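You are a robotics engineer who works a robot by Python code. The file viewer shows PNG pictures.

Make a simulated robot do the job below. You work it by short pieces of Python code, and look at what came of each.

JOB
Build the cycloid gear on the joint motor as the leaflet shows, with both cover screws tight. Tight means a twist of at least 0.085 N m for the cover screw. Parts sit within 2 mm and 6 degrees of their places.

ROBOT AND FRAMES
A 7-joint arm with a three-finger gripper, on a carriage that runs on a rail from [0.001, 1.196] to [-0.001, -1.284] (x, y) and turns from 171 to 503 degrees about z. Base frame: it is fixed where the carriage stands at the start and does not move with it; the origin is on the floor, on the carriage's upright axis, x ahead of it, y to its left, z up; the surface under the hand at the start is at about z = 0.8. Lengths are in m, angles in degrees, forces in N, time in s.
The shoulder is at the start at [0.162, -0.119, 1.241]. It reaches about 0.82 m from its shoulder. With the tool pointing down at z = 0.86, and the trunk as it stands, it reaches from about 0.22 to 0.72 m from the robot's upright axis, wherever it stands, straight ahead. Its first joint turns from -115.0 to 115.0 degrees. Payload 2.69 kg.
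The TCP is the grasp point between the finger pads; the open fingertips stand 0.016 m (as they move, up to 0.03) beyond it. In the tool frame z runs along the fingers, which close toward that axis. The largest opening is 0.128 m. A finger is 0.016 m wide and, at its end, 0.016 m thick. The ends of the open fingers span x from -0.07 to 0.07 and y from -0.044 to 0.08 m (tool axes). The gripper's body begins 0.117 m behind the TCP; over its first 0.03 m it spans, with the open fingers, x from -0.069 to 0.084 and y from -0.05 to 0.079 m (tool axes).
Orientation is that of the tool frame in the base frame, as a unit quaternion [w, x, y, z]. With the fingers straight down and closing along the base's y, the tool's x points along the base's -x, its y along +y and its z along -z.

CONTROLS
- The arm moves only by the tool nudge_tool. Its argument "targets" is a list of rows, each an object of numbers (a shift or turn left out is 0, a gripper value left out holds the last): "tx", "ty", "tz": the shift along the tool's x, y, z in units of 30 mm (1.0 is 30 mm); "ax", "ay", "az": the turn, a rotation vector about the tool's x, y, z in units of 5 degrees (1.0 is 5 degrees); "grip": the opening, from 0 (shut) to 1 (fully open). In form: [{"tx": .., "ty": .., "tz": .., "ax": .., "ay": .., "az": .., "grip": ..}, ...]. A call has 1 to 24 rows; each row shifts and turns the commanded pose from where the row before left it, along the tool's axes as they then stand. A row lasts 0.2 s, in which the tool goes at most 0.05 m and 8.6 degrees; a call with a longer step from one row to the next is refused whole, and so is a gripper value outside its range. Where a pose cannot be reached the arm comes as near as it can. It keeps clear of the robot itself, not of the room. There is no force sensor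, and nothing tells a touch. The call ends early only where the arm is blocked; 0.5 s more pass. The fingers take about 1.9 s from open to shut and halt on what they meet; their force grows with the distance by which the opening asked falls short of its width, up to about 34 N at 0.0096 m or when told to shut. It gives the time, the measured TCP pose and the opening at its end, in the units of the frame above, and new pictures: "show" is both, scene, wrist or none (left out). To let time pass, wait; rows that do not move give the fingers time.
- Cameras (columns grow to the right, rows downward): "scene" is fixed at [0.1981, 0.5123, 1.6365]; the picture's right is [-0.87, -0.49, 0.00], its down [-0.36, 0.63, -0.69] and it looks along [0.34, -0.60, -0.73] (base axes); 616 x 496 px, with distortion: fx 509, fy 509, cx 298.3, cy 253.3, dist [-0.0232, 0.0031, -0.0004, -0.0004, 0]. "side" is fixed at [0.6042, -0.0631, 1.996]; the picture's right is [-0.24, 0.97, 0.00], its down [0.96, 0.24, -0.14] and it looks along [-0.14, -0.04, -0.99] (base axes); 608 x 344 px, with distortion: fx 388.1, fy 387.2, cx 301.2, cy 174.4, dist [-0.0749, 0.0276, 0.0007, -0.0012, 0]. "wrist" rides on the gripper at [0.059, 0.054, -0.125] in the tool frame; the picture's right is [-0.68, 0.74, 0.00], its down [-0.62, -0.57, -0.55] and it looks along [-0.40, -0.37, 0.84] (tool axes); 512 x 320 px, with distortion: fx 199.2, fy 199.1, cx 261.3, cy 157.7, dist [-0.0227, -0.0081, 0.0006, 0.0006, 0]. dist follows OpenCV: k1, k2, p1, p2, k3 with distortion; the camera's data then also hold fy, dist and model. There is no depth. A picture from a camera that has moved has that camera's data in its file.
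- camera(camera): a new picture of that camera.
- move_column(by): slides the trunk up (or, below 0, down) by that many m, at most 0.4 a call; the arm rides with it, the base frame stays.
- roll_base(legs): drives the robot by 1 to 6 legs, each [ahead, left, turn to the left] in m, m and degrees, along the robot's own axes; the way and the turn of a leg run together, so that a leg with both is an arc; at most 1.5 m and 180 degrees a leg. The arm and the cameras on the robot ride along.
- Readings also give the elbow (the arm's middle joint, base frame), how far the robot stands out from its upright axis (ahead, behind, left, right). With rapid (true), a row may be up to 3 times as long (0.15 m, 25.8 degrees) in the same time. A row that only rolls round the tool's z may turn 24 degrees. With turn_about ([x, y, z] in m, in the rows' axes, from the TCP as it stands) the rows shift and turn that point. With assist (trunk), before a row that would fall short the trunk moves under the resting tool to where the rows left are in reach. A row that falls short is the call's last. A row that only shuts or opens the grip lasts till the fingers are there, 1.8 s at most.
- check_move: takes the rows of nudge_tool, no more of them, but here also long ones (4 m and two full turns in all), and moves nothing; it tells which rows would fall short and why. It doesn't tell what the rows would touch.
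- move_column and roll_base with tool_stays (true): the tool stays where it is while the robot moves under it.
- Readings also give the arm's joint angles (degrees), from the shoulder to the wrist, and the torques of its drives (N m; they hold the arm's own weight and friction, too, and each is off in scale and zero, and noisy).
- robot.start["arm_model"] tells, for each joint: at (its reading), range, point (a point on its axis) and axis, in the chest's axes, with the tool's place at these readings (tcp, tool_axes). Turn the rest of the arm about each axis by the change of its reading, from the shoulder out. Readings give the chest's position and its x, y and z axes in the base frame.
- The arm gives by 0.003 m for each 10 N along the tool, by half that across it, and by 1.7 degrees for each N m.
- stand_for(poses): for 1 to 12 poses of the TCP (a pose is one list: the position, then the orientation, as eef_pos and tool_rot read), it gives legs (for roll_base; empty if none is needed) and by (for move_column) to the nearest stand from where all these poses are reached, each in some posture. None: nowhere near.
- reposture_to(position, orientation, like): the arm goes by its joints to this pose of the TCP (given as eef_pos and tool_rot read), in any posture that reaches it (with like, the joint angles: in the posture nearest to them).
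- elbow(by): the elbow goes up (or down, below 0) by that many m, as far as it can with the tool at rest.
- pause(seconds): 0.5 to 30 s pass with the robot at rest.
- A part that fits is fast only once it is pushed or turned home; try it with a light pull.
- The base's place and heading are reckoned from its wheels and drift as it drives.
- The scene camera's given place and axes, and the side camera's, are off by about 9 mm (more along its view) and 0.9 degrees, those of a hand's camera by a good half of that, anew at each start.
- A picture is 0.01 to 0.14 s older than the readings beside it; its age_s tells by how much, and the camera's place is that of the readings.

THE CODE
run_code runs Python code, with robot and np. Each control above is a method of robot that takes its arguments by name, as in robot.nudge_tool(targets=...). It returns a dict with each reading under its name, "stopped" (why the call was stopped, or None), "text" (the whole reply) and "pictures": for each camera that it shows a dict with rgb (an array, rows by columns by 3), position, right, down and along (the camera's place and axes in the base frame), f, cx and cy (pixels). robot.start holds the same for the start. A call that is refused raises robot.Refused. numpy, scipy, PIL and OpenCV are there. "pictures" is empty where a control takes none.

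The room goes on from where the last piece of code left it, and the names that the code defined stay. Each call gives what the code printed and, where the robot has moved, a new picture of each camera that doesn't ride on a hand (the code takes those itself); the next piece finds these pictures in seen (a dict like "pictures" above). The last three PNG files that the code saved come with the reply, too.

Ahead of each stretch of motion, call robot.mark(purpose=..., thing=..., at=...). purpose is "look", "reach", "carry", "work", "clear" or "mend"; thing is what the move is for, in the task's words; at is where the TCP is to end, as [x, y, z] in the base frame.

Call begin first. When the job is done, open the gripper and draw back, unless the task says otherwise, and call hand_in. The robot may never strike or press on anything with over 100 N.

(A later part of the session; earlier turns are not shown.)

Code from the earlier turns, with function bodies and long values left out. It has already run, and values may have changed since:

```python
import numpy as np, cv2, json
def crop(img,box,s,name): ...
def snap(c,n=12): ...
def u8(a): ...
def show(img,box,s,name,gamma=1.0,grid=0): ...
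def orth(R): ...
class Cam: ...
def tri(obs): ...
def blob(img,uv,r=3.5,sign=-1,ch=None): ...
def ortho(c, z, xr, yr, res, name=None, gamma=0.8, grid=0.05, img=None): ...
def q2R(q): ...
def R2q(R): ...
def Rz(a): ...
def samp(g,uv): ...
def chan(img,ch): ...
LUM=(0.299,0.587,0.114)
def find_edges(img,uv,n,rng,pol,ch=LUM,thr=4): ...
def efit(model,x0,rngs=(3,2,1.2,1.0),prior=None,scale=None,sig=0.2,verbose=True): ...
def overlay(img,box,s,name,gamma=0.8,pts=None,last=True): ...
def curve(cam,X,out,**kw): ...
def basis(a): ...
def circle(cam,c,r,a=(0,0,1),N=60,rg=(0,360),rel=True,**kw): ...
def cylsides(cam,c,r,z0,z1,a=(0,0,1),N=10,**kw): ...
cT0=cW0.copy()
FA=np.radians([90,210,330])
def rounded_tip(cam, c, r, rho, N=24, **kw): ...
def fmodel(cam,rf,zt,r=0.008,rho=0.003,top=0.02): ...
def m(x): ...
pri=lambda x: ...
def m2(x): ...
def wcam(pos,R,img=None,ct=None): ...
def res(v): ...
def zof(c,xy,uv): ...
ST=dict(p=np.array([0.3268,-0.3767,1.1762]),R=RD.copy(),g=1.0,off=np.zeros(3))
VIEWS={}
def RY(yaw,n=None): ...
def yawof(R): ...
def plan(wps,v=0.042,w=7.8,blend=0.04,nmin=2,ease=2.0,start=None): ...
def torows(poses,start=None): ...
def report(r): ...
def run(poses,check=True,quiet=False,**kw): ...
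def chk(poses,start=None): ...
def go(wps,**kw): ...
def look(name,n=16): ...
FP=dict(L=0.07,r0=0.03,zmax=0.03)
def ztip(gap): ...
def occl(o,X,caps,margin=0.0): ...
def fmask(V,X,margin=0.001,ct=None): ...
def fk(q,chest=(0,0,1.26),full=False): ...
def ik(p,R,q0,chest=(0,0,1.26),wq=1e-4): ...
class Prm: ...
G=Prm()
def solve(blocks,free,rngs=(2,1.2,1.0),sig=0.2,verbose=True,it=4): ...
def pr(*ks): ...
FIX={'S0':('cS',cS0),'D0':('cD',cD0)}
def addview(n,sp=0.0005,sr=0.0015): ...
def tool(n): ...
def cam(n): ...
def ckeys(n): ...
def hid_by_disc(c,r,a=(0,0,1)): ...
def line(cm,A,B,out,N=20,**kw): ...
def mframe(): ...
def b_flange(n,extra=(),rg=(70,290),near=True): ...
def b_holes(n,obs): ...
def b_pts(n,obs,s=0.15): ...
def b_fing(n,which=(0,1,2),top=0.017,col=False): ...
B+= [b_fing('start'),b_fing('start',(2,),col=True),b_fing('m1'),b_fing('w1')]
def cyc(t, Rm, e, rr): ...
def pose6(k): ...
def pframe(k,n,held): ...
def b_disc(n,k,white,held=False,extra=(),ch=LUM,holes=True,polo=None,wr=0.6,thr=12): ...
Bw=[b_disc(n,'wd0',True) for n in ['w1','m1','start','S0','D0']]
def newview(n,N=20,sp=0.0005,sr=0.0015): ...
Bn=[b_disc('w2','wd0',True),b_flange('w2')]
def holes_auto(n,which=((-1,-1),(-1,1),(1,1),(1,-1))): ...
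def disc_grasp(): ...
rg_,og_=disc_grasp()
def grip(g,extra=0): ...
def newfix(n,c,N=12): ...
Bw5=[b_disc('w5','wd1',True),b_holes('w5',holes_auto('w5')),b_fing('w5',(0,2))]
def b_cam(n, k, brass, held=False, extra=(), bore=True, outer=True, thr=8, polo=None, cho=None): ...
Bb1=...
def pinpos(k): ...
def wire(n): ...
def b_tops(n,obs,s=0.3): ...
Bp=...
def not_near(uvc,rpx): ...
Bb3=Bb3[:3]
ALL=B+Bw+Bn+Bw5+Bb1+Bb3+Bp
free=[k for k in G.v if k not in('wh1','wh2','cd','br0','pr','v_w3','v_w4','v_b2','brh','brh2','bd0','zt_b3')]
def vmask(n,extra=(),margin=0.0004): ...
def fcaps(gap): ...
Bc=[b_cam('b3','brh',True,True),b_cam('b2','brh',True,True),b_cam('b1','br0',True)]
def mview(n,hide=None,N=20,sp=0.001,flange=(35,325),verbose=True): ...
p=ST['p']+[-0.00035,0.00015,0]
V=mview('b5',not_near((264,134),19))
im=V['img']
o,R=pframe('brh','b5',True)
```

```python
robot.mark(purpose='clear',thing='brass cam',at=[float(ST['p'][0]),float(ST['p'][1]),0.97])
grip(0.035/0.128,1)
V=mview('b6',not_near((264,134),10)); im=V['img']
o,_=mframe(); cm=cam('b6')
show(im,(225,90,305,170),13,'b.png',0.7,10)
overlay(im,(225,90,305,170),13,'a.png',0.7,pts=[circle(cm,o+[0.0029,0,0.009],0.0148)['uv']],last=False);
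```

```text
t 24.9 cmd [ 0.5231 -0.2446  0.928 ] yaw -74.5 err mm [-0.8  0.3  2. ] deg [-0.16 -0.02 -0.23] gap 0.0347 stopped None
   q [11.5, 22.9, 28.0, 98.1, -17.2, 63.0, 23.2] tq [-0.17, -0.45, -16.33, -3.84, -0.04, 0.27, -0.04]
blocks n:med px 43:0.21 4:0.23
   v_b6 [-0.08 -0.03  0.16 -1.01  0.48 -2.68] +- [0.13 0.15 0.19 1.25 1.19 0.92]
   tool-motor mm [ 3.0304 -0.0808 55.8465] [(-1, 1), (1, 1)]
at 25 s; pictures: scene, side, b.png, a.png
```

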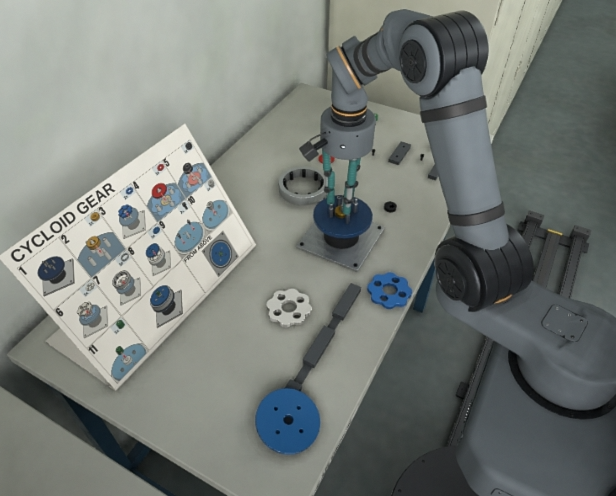

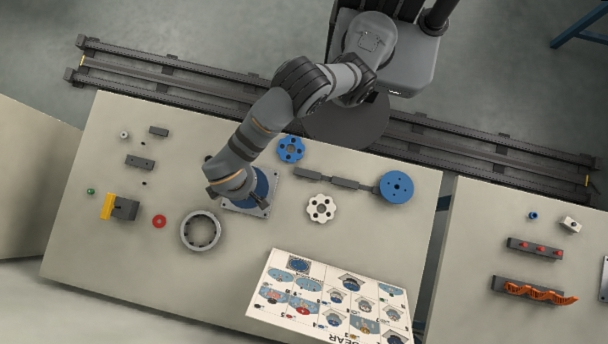

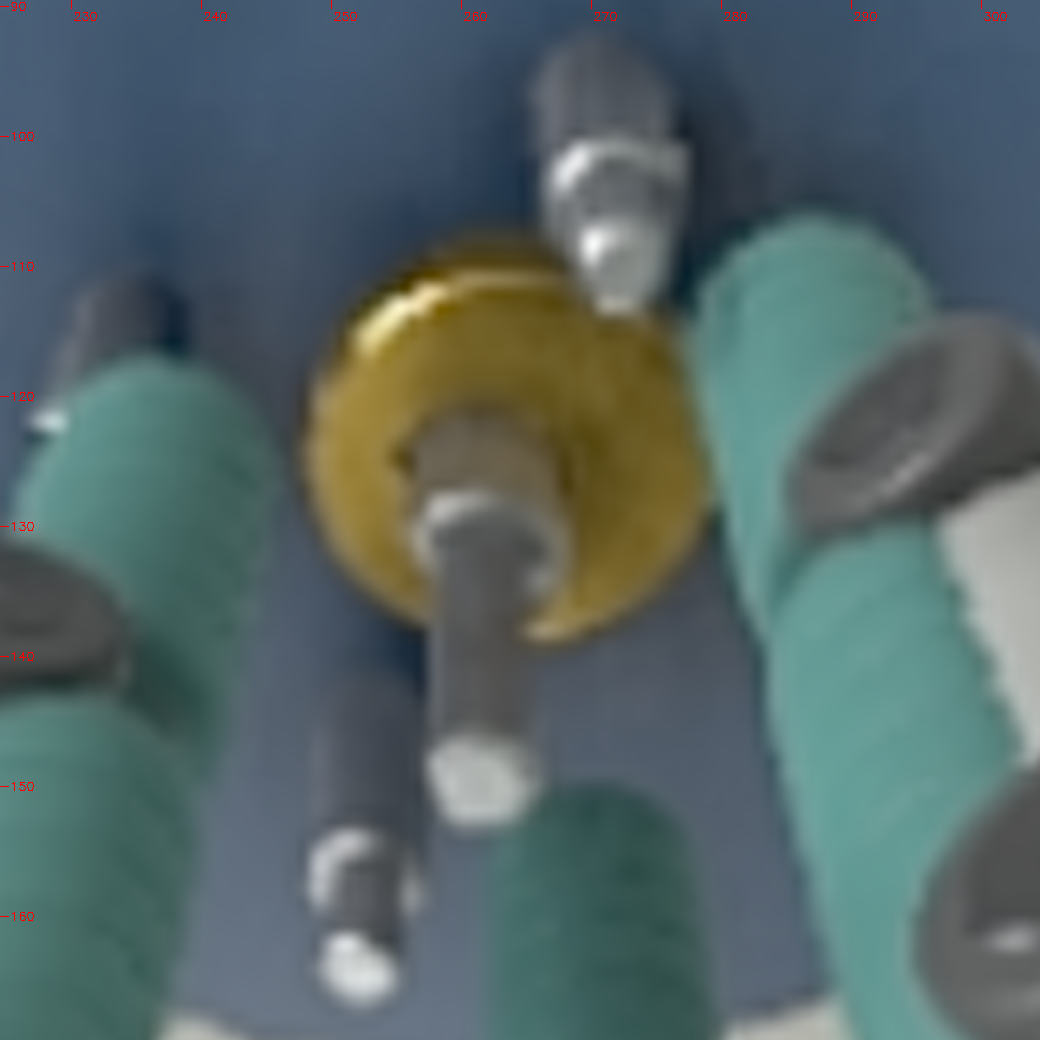

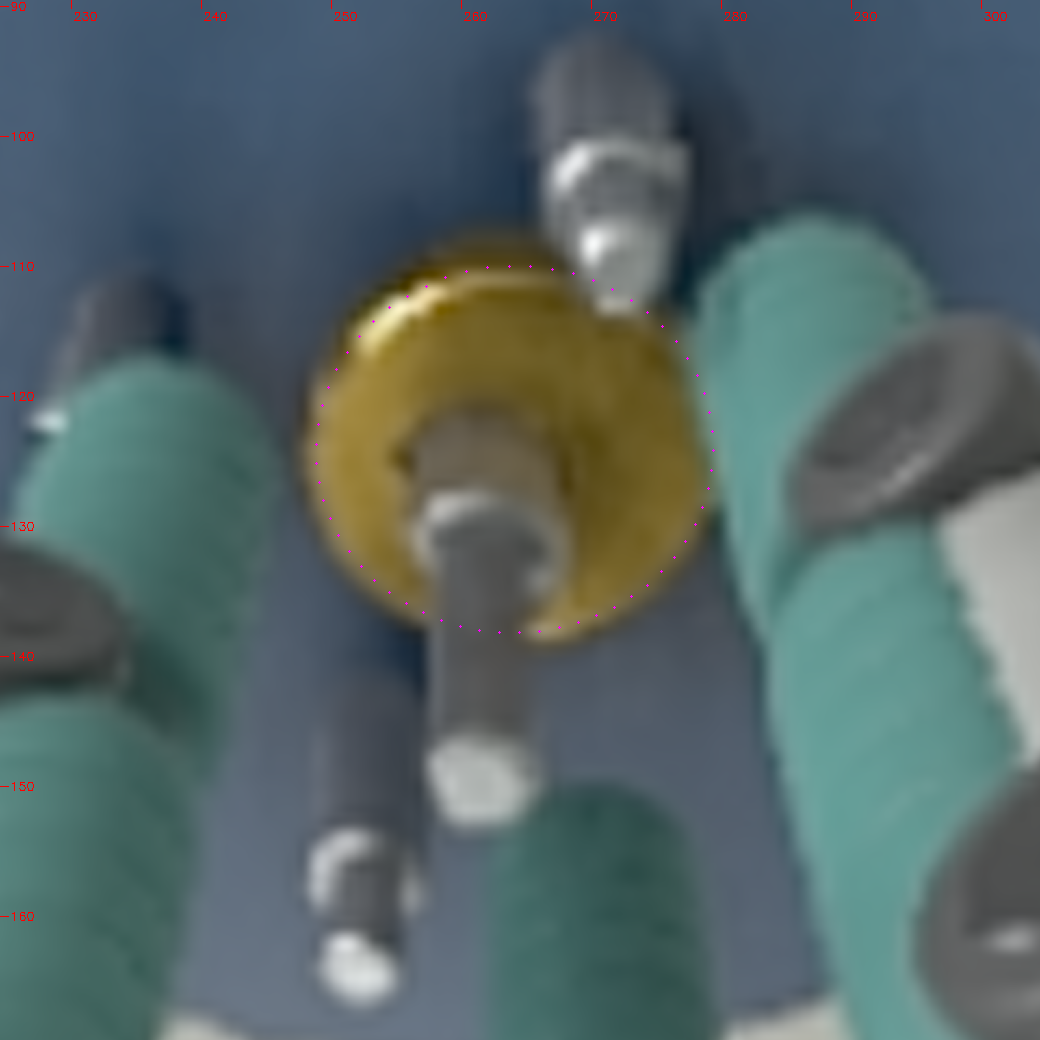

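```python
def b_disc(n,k,white,held=False,extra=(),ch=LUM,holes=True,polo=None,wr=0.6,thr=12,bottom=True):
    ph=np.radians(22.5) if white else 0.0   # holes on local x,y axes
    sg=-1 if white else 1
    if polo is not None: sg=polo
    def fn(G):
        cm=cam(n); o,R=pframe(k,n,held); d=G['dd']; mk=vmask(n,extra); L=[]
        t=np.linspace(0,2*np.pi,200,endpoint=False); X,N=cyc(t,d[0],d[1],d[2]); Rr=R@Rz(np.degrees(ph)); X=o+X@Rr.T; N=N@Rr.T
        def facing(X,N): v=cm.p-X; return (v*N).sum(1)/np.linalg.norm(v,axis=1)
        f=facing(X,N)
        L.append(curve(cm,X,N,pol=sg,ch=ch,thr=thr,w=wr,mask=lambda X,f=f:mk(X)&(f<-0.02)))
        if not white and bottom: L.append(curve(cm,X-R[:,2]*d[3],N,pol=sg,ch=ch,thr=thr,w=wr*0.5,mask=lambda X,f=f:mk(X)&(f>0.1)))
        if holes:
            for c,r,NN in [(np.zeros(3),d[6],40)]+[(d[4]*np.array([np.cos(a),np.sin(a),0]),d[5],24) for a in np.radians([0,90,180,270])]:
                th=np.linspace(0,2*np.pi,NN,endpoint=False); u=np.stack([np.cos(th),np.sin(th),0*th],1)@R.T; X=o+R@c+r*u; f=facing(X,-u)
                L.append(curve(cm,X,-u,pol=-1,ch=ch,thr=thr,w=wr,mask=lambda X,f=f:mk(X)&((f<-0.02) if white else ((f>0.15)|(f<-0.02)))))
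                if white: L.append(curve(cm,X-R[:,2]*d[3],-u,pol=0,ch=ch,thr=thr,w=wr*0.5,mask=lambda X,f=f:mk(X)&(f>0.3)))
        return L
    return (ckeys(n)+[k,'dd'],fn)
Bbl=[b_disc(n,'bd0',False,wr=0.5) for n in ['b3','w5','b1','w1']]
solve(Bbl,['bd0'],rngs=(2,1.2,1)); pr('bd0'); print(np.degrees(G['bd0'][5]))
overlay(VIEWS['b3']['img'],(95,40,180,125),11,'a.png')
p=ST['p']; bd=G['bd0'][:3]
for yw in (-3.4,-123.4):
    ps=plan([(p+[0,0,0.045],None,0.35),([0.41,-0.18,0.95],RY(yw),0.8),([bd[0],bd[1],0.83],RY(yw),0.8)])
    print(yw,chk(ps)['text'])
q=np.array(ST['r']['joint angles'])
for yb in (0,-0.38):
    print(yb)
    for nm,pp in [('blue',[0.367,-0.153,0.83]),('motor',[0.52,-0.244,0.93]),('red',[0.682,-0.493,0.83]),('black',[0.461,-0.391,0.83]),('white',[0.525,-0.017,0.83]),('ring',[0.68,-0.36,0.84])]:
        print('  ',nm,ik(np.array(pp),RY(0),q,(0,yb,1.08)))
```

```text
blocks n:med px 246:0.15 197:0.25 117:0.39 157:0.17
   bd0 [ 367.14 -152.92  808.2    -0.      0.    -52.39] +- [0.06 0.06 0.07 0.1  0.1  1.79]
-3.001684719745804
-3.4 every row is in reach
-123.4 every row is in reach
0
   blue (array([ -2.5,  49.3,  22.3, 147. ,  -3.1,  12.4, -49.9]), 0.01)
   motor (array([ 22.2,   8.1,  26. , 101. , -16.7,  61.9, -47.1]), 0.0)
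   red (array([ 38.4,   0. ,  80.6,  15.5, -25.1,  86.4, -63.6]), 45.28)
   black (array([ 34.8,  13.2,  44.2,  94.4, -12.6,  48.3, -60.6]), 0.0)
   white (array([ -0.9,   4.5,  31.3, 124. ,  -7.3,  28.6, -10.9]), 0.0)
   ring (array([ 30.1,   0. ,  78.8,  15.6, -30.1,  98.5, -60.3]), 16.01)
-0.38
   blue (array([-35.7,  -1.3,  22.8, 145.6,  -3.4,  13.4,  33.7]), 0.0)
   motor (array([-15.1,  -2. ,  18.9, 113.2, -14.9,  55.9,   2.3]), 0.0)
   red (array([  7.9,   3.2,  57.1,  65.6, -18.4,  67.2, -29.5]), 0.0)
   black (array([ -1.5,   5.1,  24.6, 140.7,  -4.3,  17. ,  -7.8]), 0.0)
   white (array([-32.9,  -6.9,  48.7,  84.2, -14.6,  55. ,  25.2]), 0.0)
   ring (array([ -2.8,   1.2,  53.3,  71.2, -17.7,  65. , -16.1]), 0.0)
at 25 s; pictures: scene, side, a.png
```

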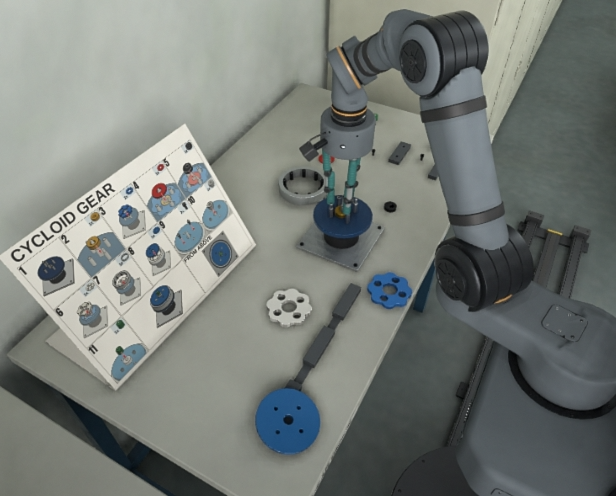

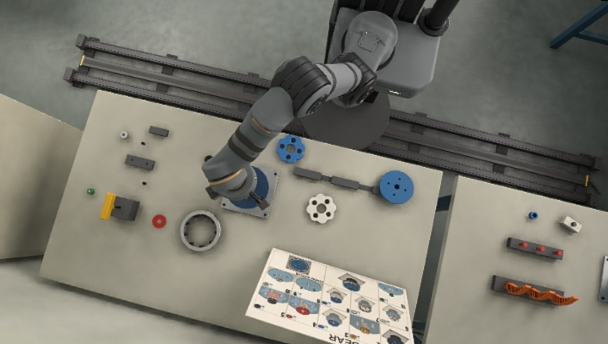

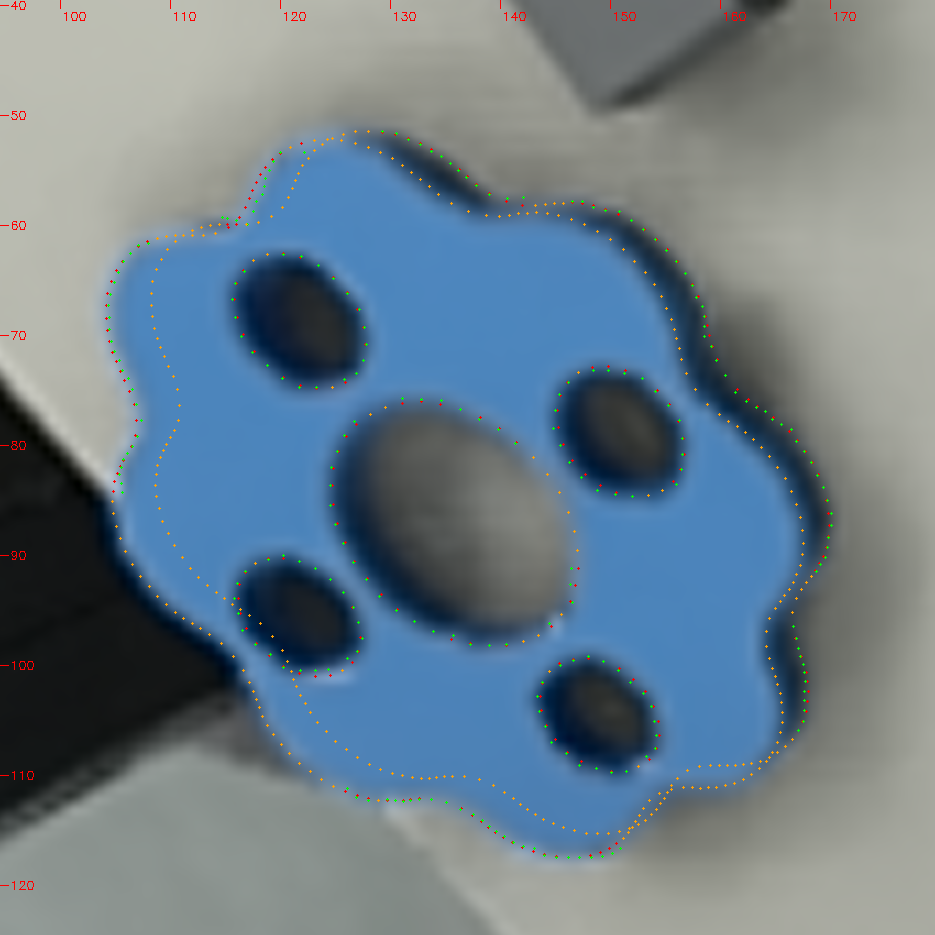

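```python
p=ST['p']; bd=G['bd0'][:3]; ev=Rz(-3)@np.array([1.,0,0])
pg=bd+ev*og_; pg[2]=0.7995+0.0017+ztip(0.0855)
pg=pg-np.array([-0.0003,-0.0001,0.0002])
ps=plan([(p+[0,0,0.048],None,0.33),([0.40,-0.172,0.965],RY(-90),0.7),(pg+[0,0,0.04],RY(-93),0.8),(pg,None,0.79)],v=[0.022,0.04,0.035,0.014],blend=[0.012,0.05,0.015])
print(len(ps),chk(ps)['text'])
robot.mark(purpose='reach',thing='blue cycloid disc',at=list(pg))
run(ps)
V=newview('c1',20,0.002); im=V['img']
Bc1=[b_disc('c1','bd0',False)]
solve(Bc1,['v_c1'],rngs=(3,2,1.2,1)); pr('v_c1')
overlay(im,(150,50,370,230),6,'a.png');
```

```text
14 every row is in reach
t 28.1 cmd [ 0.3645 -0.1527  0.8282] yaw -93.0 err mm [ 0.4 -0.6  3. ] deg [ 0.16 -0.17  0.25] gap 0.1019 stopped None
   q [-12.9, 64.3, 24.7, 141.5, -3.2, 16.0, 36.7] tq [-0.26, -0.56, -12.73, -1.46, -0.14, 0.12, 0.0]
blocks n:med px 218:0.17
   v_c1 [ 0.96 -0.77  0.59  0.08  0.44 -0.06] +- [0.08 0.07 0.17 1.42 1.41 1.16]
at 28 s; pictures: scene, side, a.png
```

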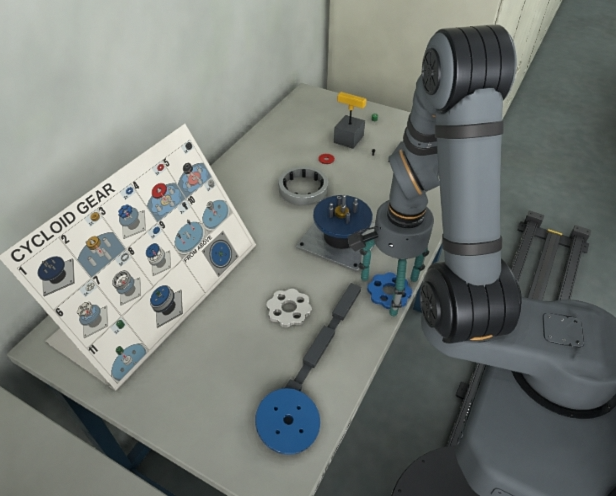

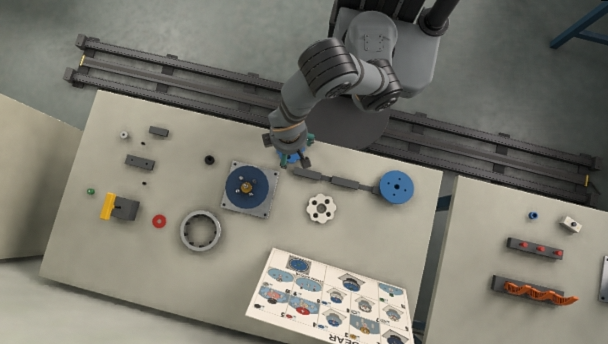

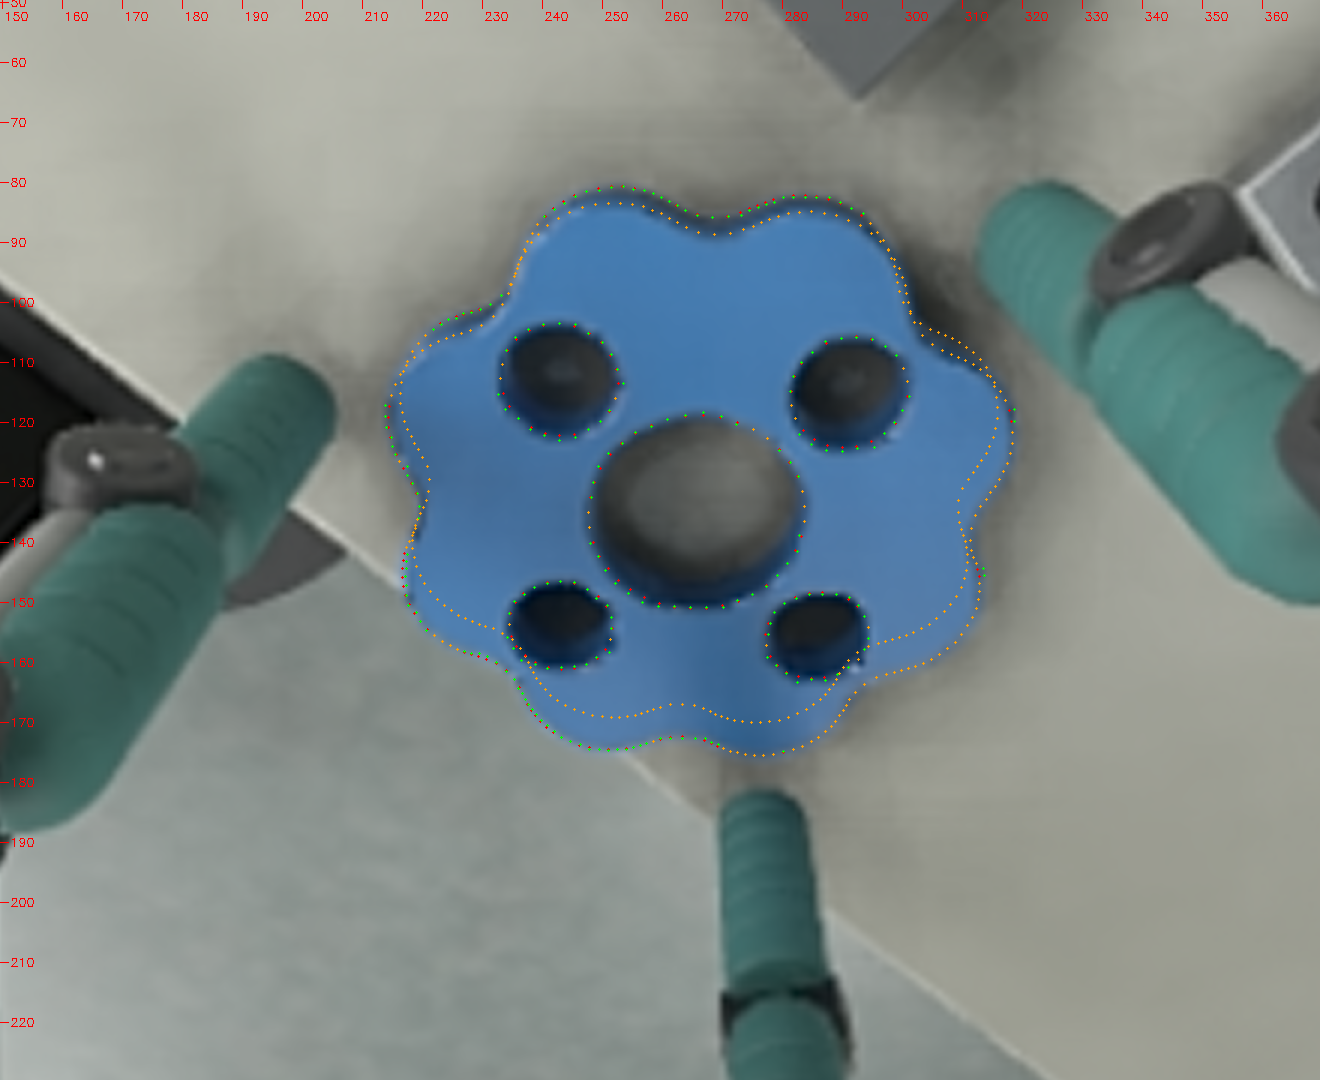

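```python
grip((0.0855-0.0075)/0.128)
V=newview('c2',20,0.002)
G.add('bdh',[0,0.003,-0.0205,0,0,np.radians(90)],[.01,.01,.01,.02,.02,.1])
solve([b_disc('c2','bdh',False,True)],['bdh'],rngs=(3,2,1.2,1)); pr('bdh'); print(np.degrees(G['bdh'][5]))
overlay(V['img'],(190,60,340,200),7,'a.png')
assert abs(ST['r']['finger_gap']-0.0855)<0.002 and solve.sd['bdh'][0]<0.0003
oh,Rh=pose6('bdh'); yw=45-np.degrees(G['bdh'][5])+np.degrees(G['mot'][3]); print('yaw',yw)
assert abs(yw+45)<6 and np.hypot(oh[0],oh[1]-0.003)<0.0015
o,_=mframe(); off=np.array([-0.0002,0,0.0001])
def tcp_for(top,yw,oh): return np.array(top)-Rz(yw)@oh-off
low=tcp_for([o[0]+0.0015,o[1],0.8845+0.0087],yw,oh); p=ST['p']
robot.mark(purpose='carry',thing='blue cycloid disc onto the pins and the brass cam',at=list(low-[0,0,0.011]))
ps=plan([(p+[0,0,0.09],RY(-88),None),([0.42,-0.185,0.975],RY(-70),None),([low[0],low[1],0.972],RY(yw),None),([low[0],low[1],0.945],None,None)],v=[0.035,0.04,0.035,0.012],blend=[0.03,0.04,0.012])
print(len(ps),chk(ps)['text']); run(ps)
mview.last='b6'
V=newview('c3',20,0.001); G.v['v_c3'][:]=G['v_b6']
show(V['img'],(150,10,380,220),6,'b.png',0.8,10);
```

```text
t 29.1 cmd [ 0.3645 -0.1527  0.8282] yaw -93.0 err mm [ 0.2 -0.1  3.4] deg [ 0.16 -0.17  0.25] gap 0.0848 stopped None
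   q [-12.9, 64.3, 24.7, 141.5, -3.4, 16.1, 36.8] tq [-0.24, -0.23, -12.54, -1.65, -0.06, -0.34, -0.02]
blocks n:med px 205:0.20
   bdh [  -0.17    2.77  -20.69   10.41  -10.84 1579.64] +- [0.1  0.09 0.26 4.93 4.92 2.29]
90.50685627908646
yaw -45.686754797604465
13 every row is in reach
t 32.0 cmd [ 0.5198 -0.2466  0.945 ] yaw -45.7 err mm [-0.1  0.2  2.2] deg [ 0.02 -0.26 -0.11] gap 0.0848 stopped None
   q [1.5, 37.4, 28.7, 92.0, -18.9, 69.4, -12.3] tq [-0.6, -0.18, -18.19, -3.85, -0.03, -0.14, 0.01]
at 32 s; pictures: scene, side, a.png, b.png
```

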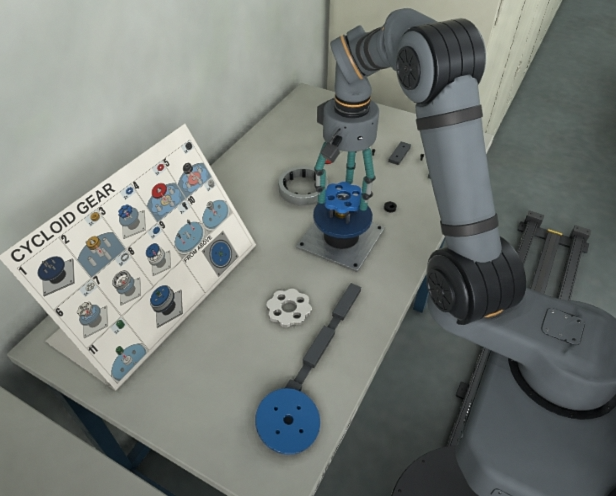

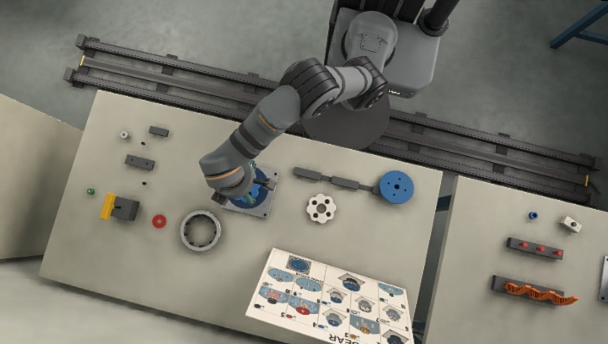

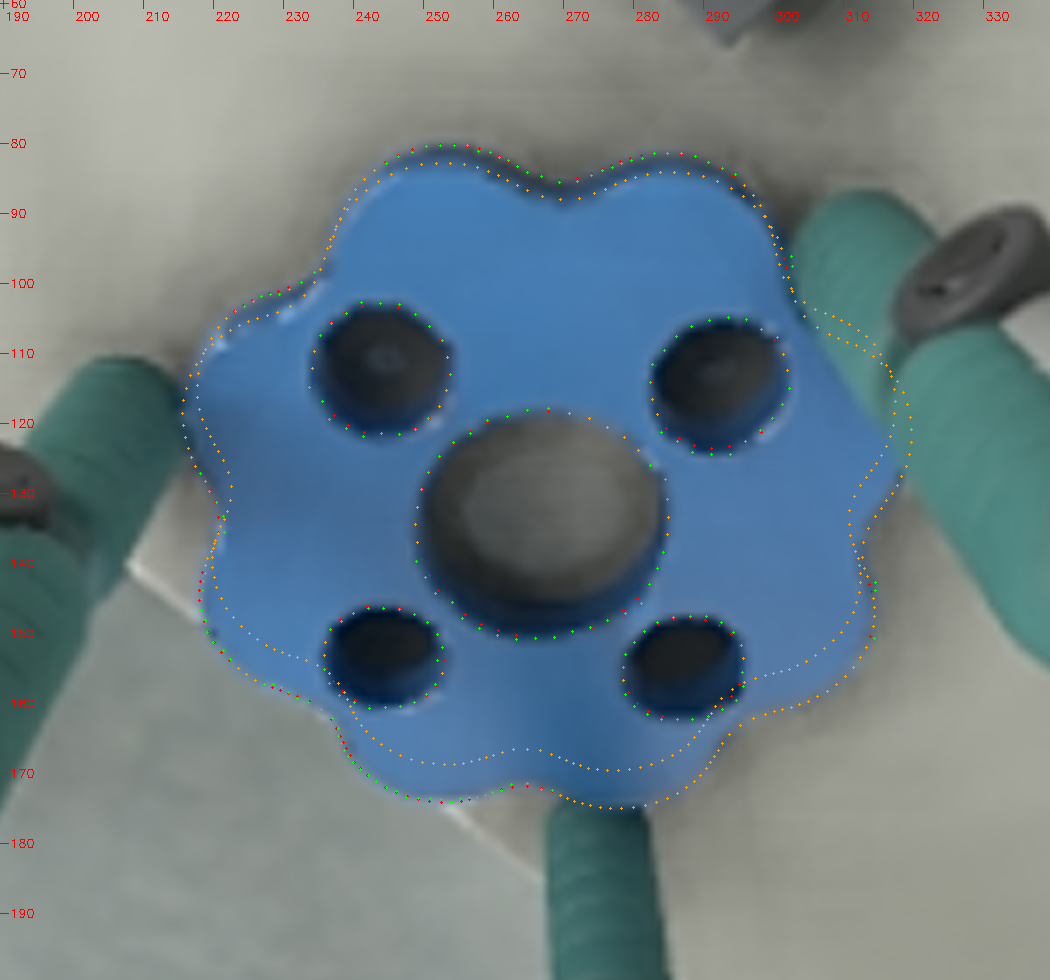

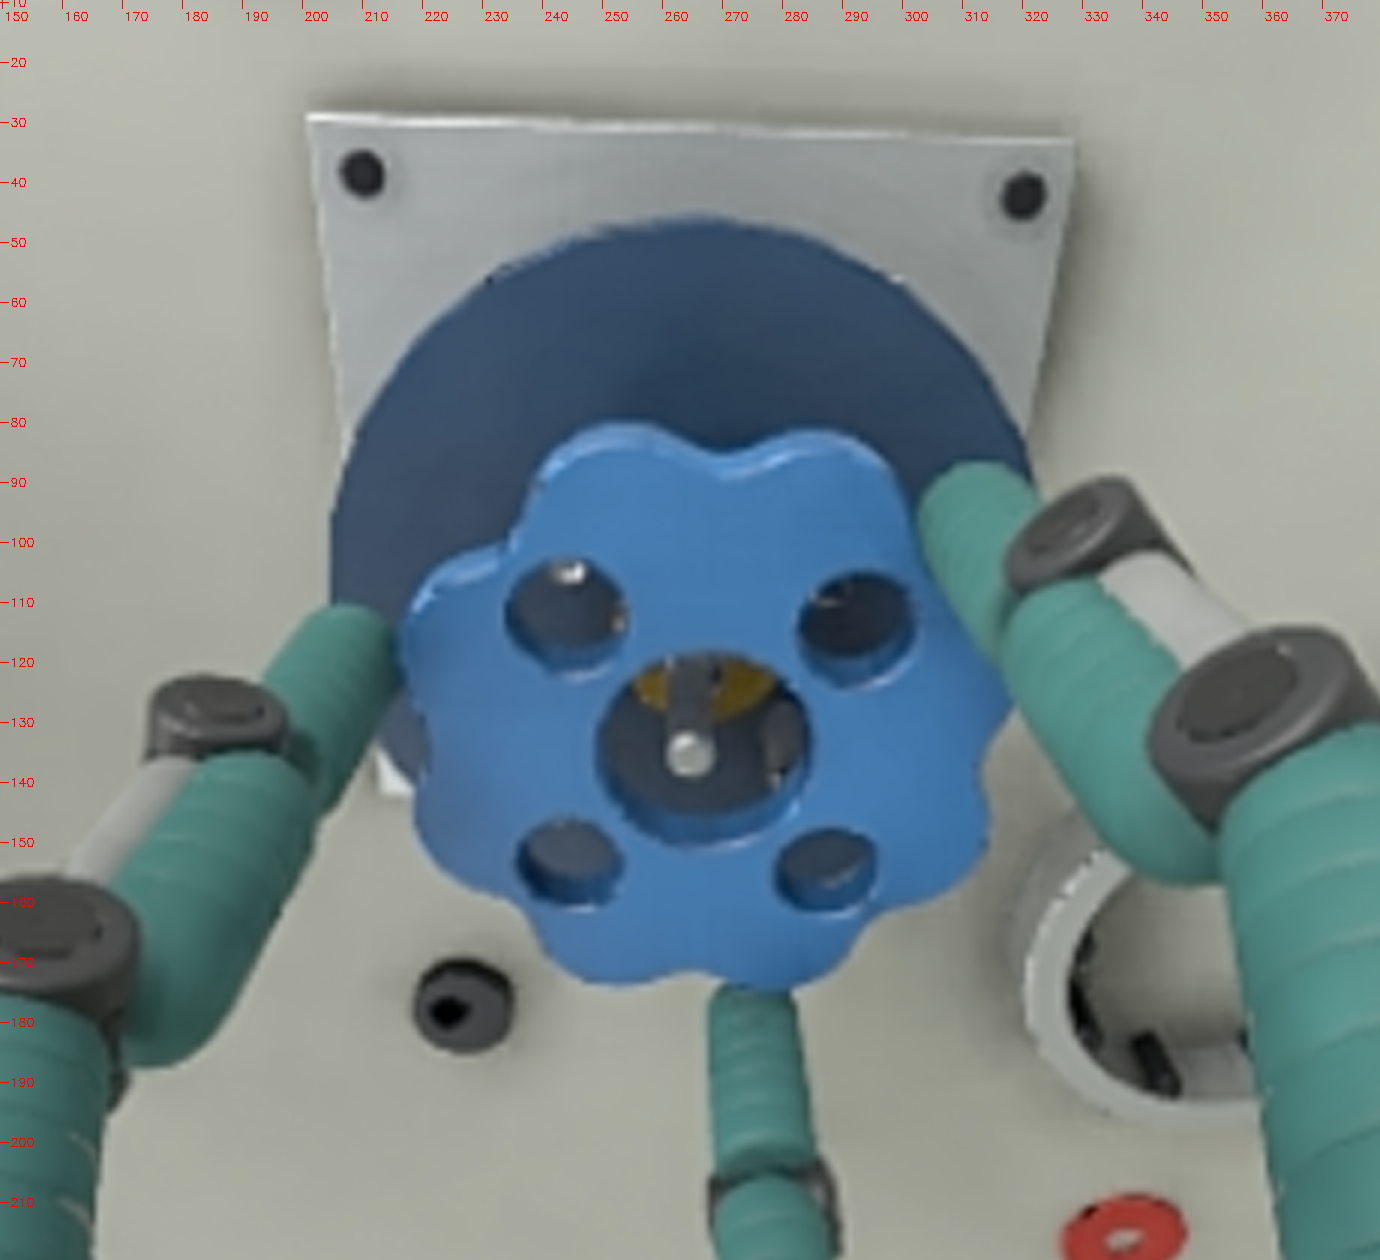

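```python
def mfit(n,ex,flange=(25,335),tops=None,verbose=True,extraB=()):
    V=VIEWS[n]; Bs=[b_flange(n,ex,rg=flange,near=False)]+list(extraB)
    if tops: Bs.append(b_tops(n,tops))
    h=holes_auto(n); solve(Bs+([b_holes(n,h)] if h else []),['v_'+n],rngs=(3,2),verbose=False)
    h=holes_auto(n); Bs=Bs+([b_holes(n,h)] if h else [])
    solve(Bs,['v_'+n],rngs=(1.2,1),verbose=verbose); V['B']=Bs; mview.last=n
    if verbose: pr('v_'+n); print('   tool-motor mm',(tool(n)[0]-mframe()[0])*1000,list(h))
def hid_held(n,k,r):
    def f(cm,X):
        o,R=pframe(k,n,True); return hid_by_disc(o,r,R[:,2])(cm,X)&hid_by_disc(o-R[:,2]*0.008,r,R[:,2])(cm,X)
    return f
mfit('c3',[hid_held('c3','bdh',0.047)],tops={'sh':(264.5,135.3)})
def b_bluehand(n,k):
    # rim against whatever lies behind: either polarity
    return b_disc(n,k,False,True,polo=0)
G.add('bdh3',G['bdh'],[.01,.01,.01,.01,.01,.1]); G.mu['bdh3'][3:5]=0
solve([b_bluehand('c3','bdh3')],['bdh3'],rngs=(2,1.2,1)); pr('bdh','bdh3')
overlay(V['img'],(190,60,340,200),7,'a.png')
def rel(k,n):
    o,R=pframe(k,n,True); d=(o-mframe()[0])*1000
    print(k,'top - motor mm',np.round(d,2),'yaw %.2f'%np.degrees(np.arctan2(R[1,0],R[0,0])-G['mot'][3]),'tilt',np.round(np.degrees(R[:2,2]),2)); return d/1000,R
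rel('bdh3','c3')
```

```text
blocks n:med px 24:0.23 2:0.08 4:0.09
   v_c3 [ 0.29 -0.01 -0.02 -1.41 -0.84 -3.2 ] +- [0.14 0.15 0.28 1.18 1.1  0.92]
   tool-motor mm [ 0.1326 -2.0591 72.6687] [(-1, 1), (1, 1)]
blocks n:med px 256:0.18
   bdh [  -0.17    2.77  -20.69   10.41  -10.84 1579.64] +- 
   bdh3 [  -0.13    3.04  -20.82    4.4    -2.45 1578.59] +- [0.08 0.07 0.2  3.55 3.35 1.97]
bdh3 top - motor mm [ 2.24  0.12 51.85] yaw 44.76 tilt [-0.33  0.01]
at 32 s; pictures: a.png
```

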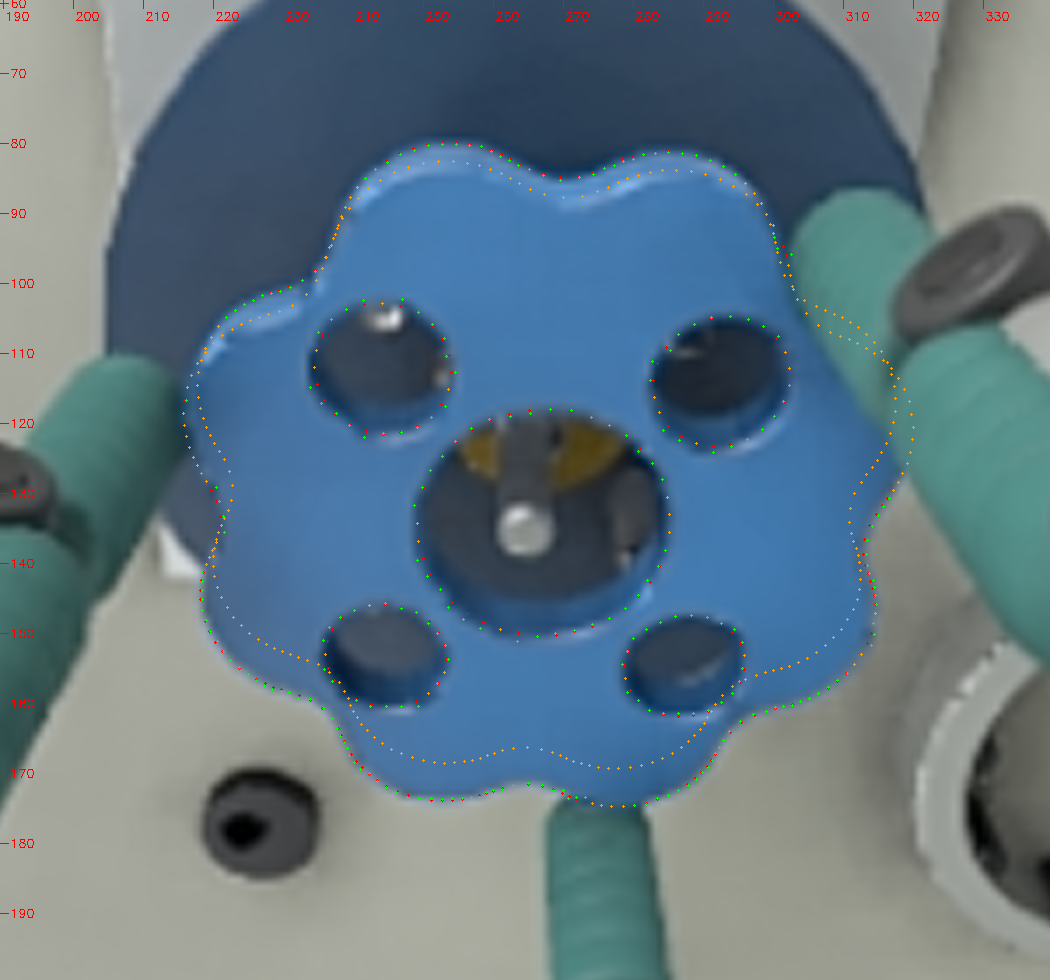

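```python
p=ST['p']+[0.0001,-0.0001,0]
go([(p-[0,0,0.003],RY(yawof(ST['R'])+0.24),None),(p-[0,0,0.0313],None,None)],v=[0.003,0.008],blend=0.001)
V=newview('c4',20,0.001); G.v['v_c4'][:]=G['v_c3']
mfit('c4',[hid_held('c4','bdh3',0.047)])
G.add('bdh4',G['bdh3'],[.01,.01,.0005,.005,.005,.1])
solve([b_bluehand('c4','bdh4')],['bdh4'],rngs=(2,1.2,1)); pr('bdh4'); rel('bdh4','c4')
overlay(V['img'],(180,30,350,200),7,'a.png',pts=wire('c4'));
```

```text
t 33.8 cmd [ 0.5199 -0.2467  0.9137] yaw -45.4 err mm [0.4 0.2 2.2] deg [ 0.06 -0.15  0.27] gap 0.0848 stopped None
   q [0.3, 38.8, 31.9, 94.7, -16.7, 62.4, -10.9] tq [-0.3, -0.28, -17.71, -3.73, -0.03, -0.12, -0.03]
blocks n:med px 41:0.19 4:0.12
   v_c4 [ 0.21 -0.07  0.4  -1.34  0.26 -0.4 ] +- [0.12 0.12 0.16 1.17 1.16 0.81]
   tool-motor mm [ 0.1497 -2.2218 41.7848] [(-1, 1), (1, 1)]
blocks n:med px 241:0.20
   bdh4 [  -0.18    3.07  -20.71   -2.46   -7.51 1577.01] +- [0.08 0.07 0.17 3.04 3.12 2.07]
bdh4 top - motor mm [ 2.2   0.03 21.07] yaw 45.07 tilt [-0.19  0.48]
at 34 s; pictures: scene, side, a.png
```

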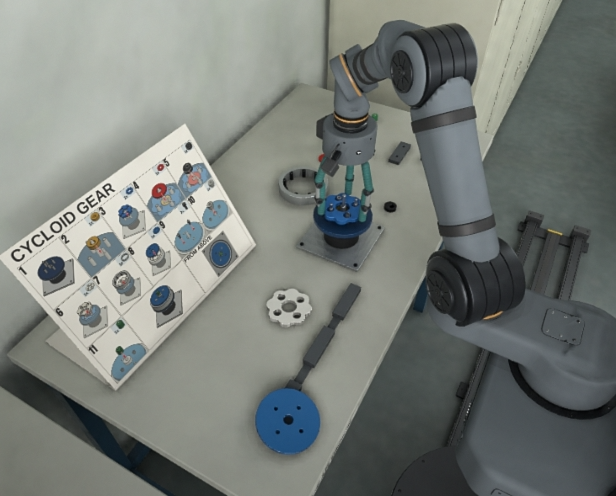

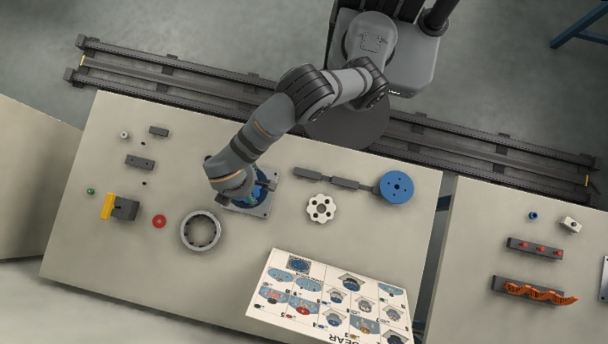

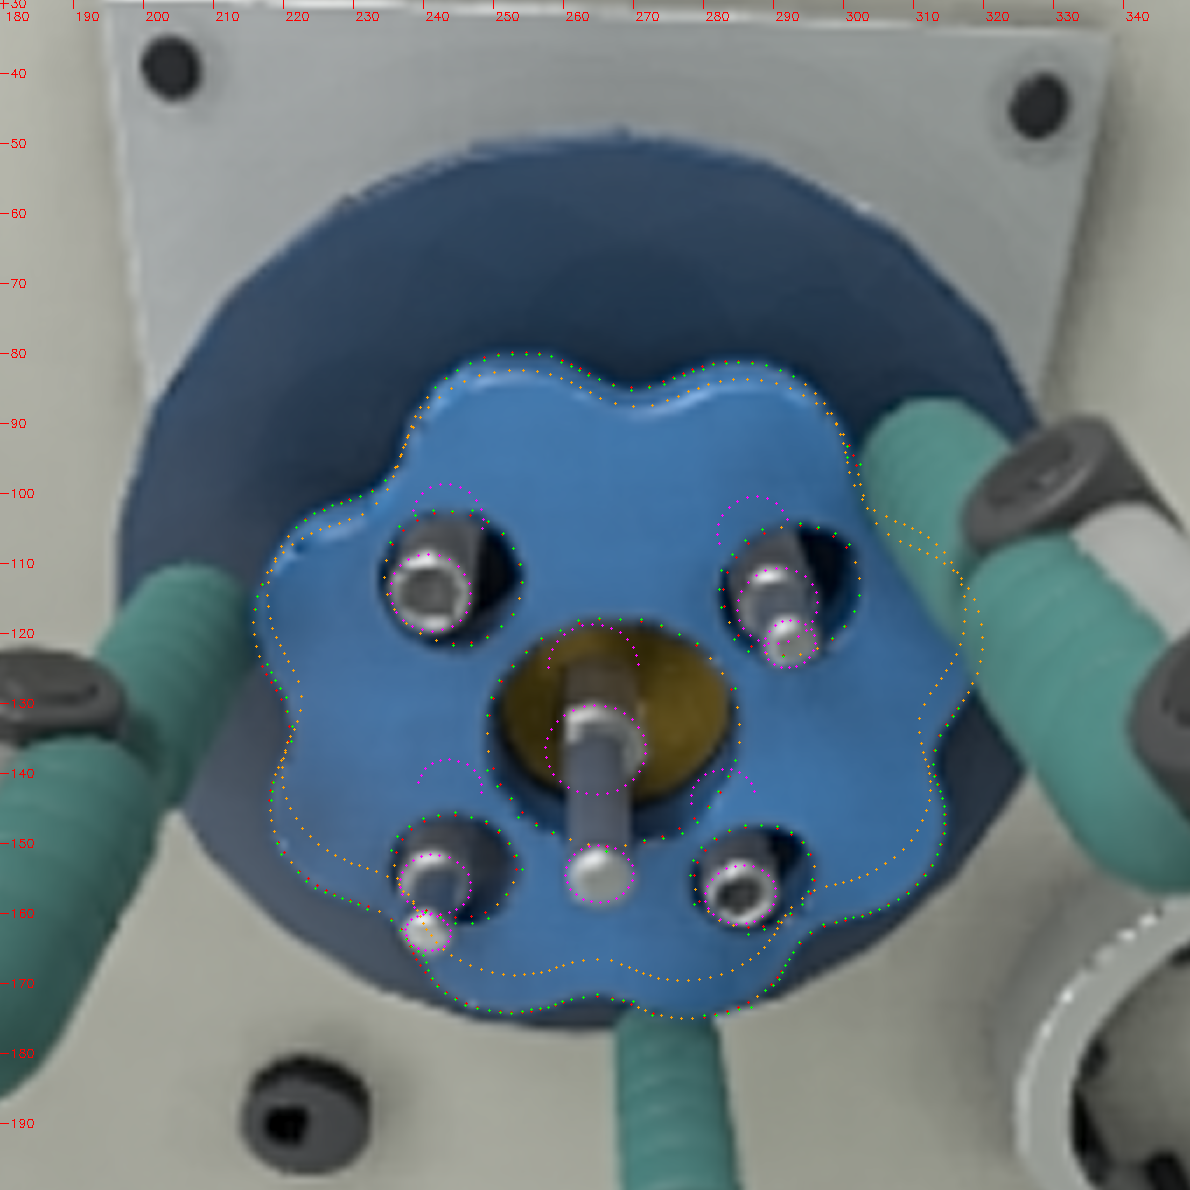

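```python
p=ST['p']+[0.0006,0.00005,0]
go([(p-[0,0,0.0012],None,None),(p-[0,0,0.0118],None,None)],v=[0.001,0.003],blend=0.0005,ease=1)
V=newview('c5',20,0.001); G.v['v_c5'][:]=G['v_c4']
mfit('c5',[hid_held('c5','bdh4',0.047)])
G.add('bdh5',G['bdh4'],[.01,.01,.002,.01,.01,.1])
solve([b_bluehand('c5','bdh5')],['bdh5'],rngs=(2,1.2,1)); pr('bdh5'); rel('bdh5','c5')
overlay(V['img'],(180,30,350,200),7,'a.png',pts=wire('c5'));
```

```text
t 35.3 cmd [ 0.5205 -0.2466  0.9019] yaw -45.4 err mm [0.7 0.1 3.9] deg [ 0.21 -0.09  0.06] gap 0.0848 stopped None
   q [0.1, 39.1, 33.2, 95.1, -16.1, 60.6, -10.3] tq [0.29, -0.87, -15.15, -3.17, -0.19, 0.06, -0.05]
blocks n:med px 48:0.21 4:0.09
   v_c5 [-0.23 -0.35  2.18 -1.04  0.82 -0.1 ] +- [0.11 0.1  0.13 1.13 1.14 0.79]
   tool-motor mm [ 0.3046 -2.4573 31.7687] [(-1, 1), (1, 1)]
blocks n:med px 209:0.19
   bdh5 [  -0.08    3.08  -20.69   -2.46   -4.19 1577.15] +- [0.08 0.08 0.19 3.85 4.23 2.24]
bdh5 top - motor mm [ 2.42 -0.26 11.07] yaw 45.09 tilt [-0.02  0.33]
at 35 s; pictures: scene, side, a.png
```

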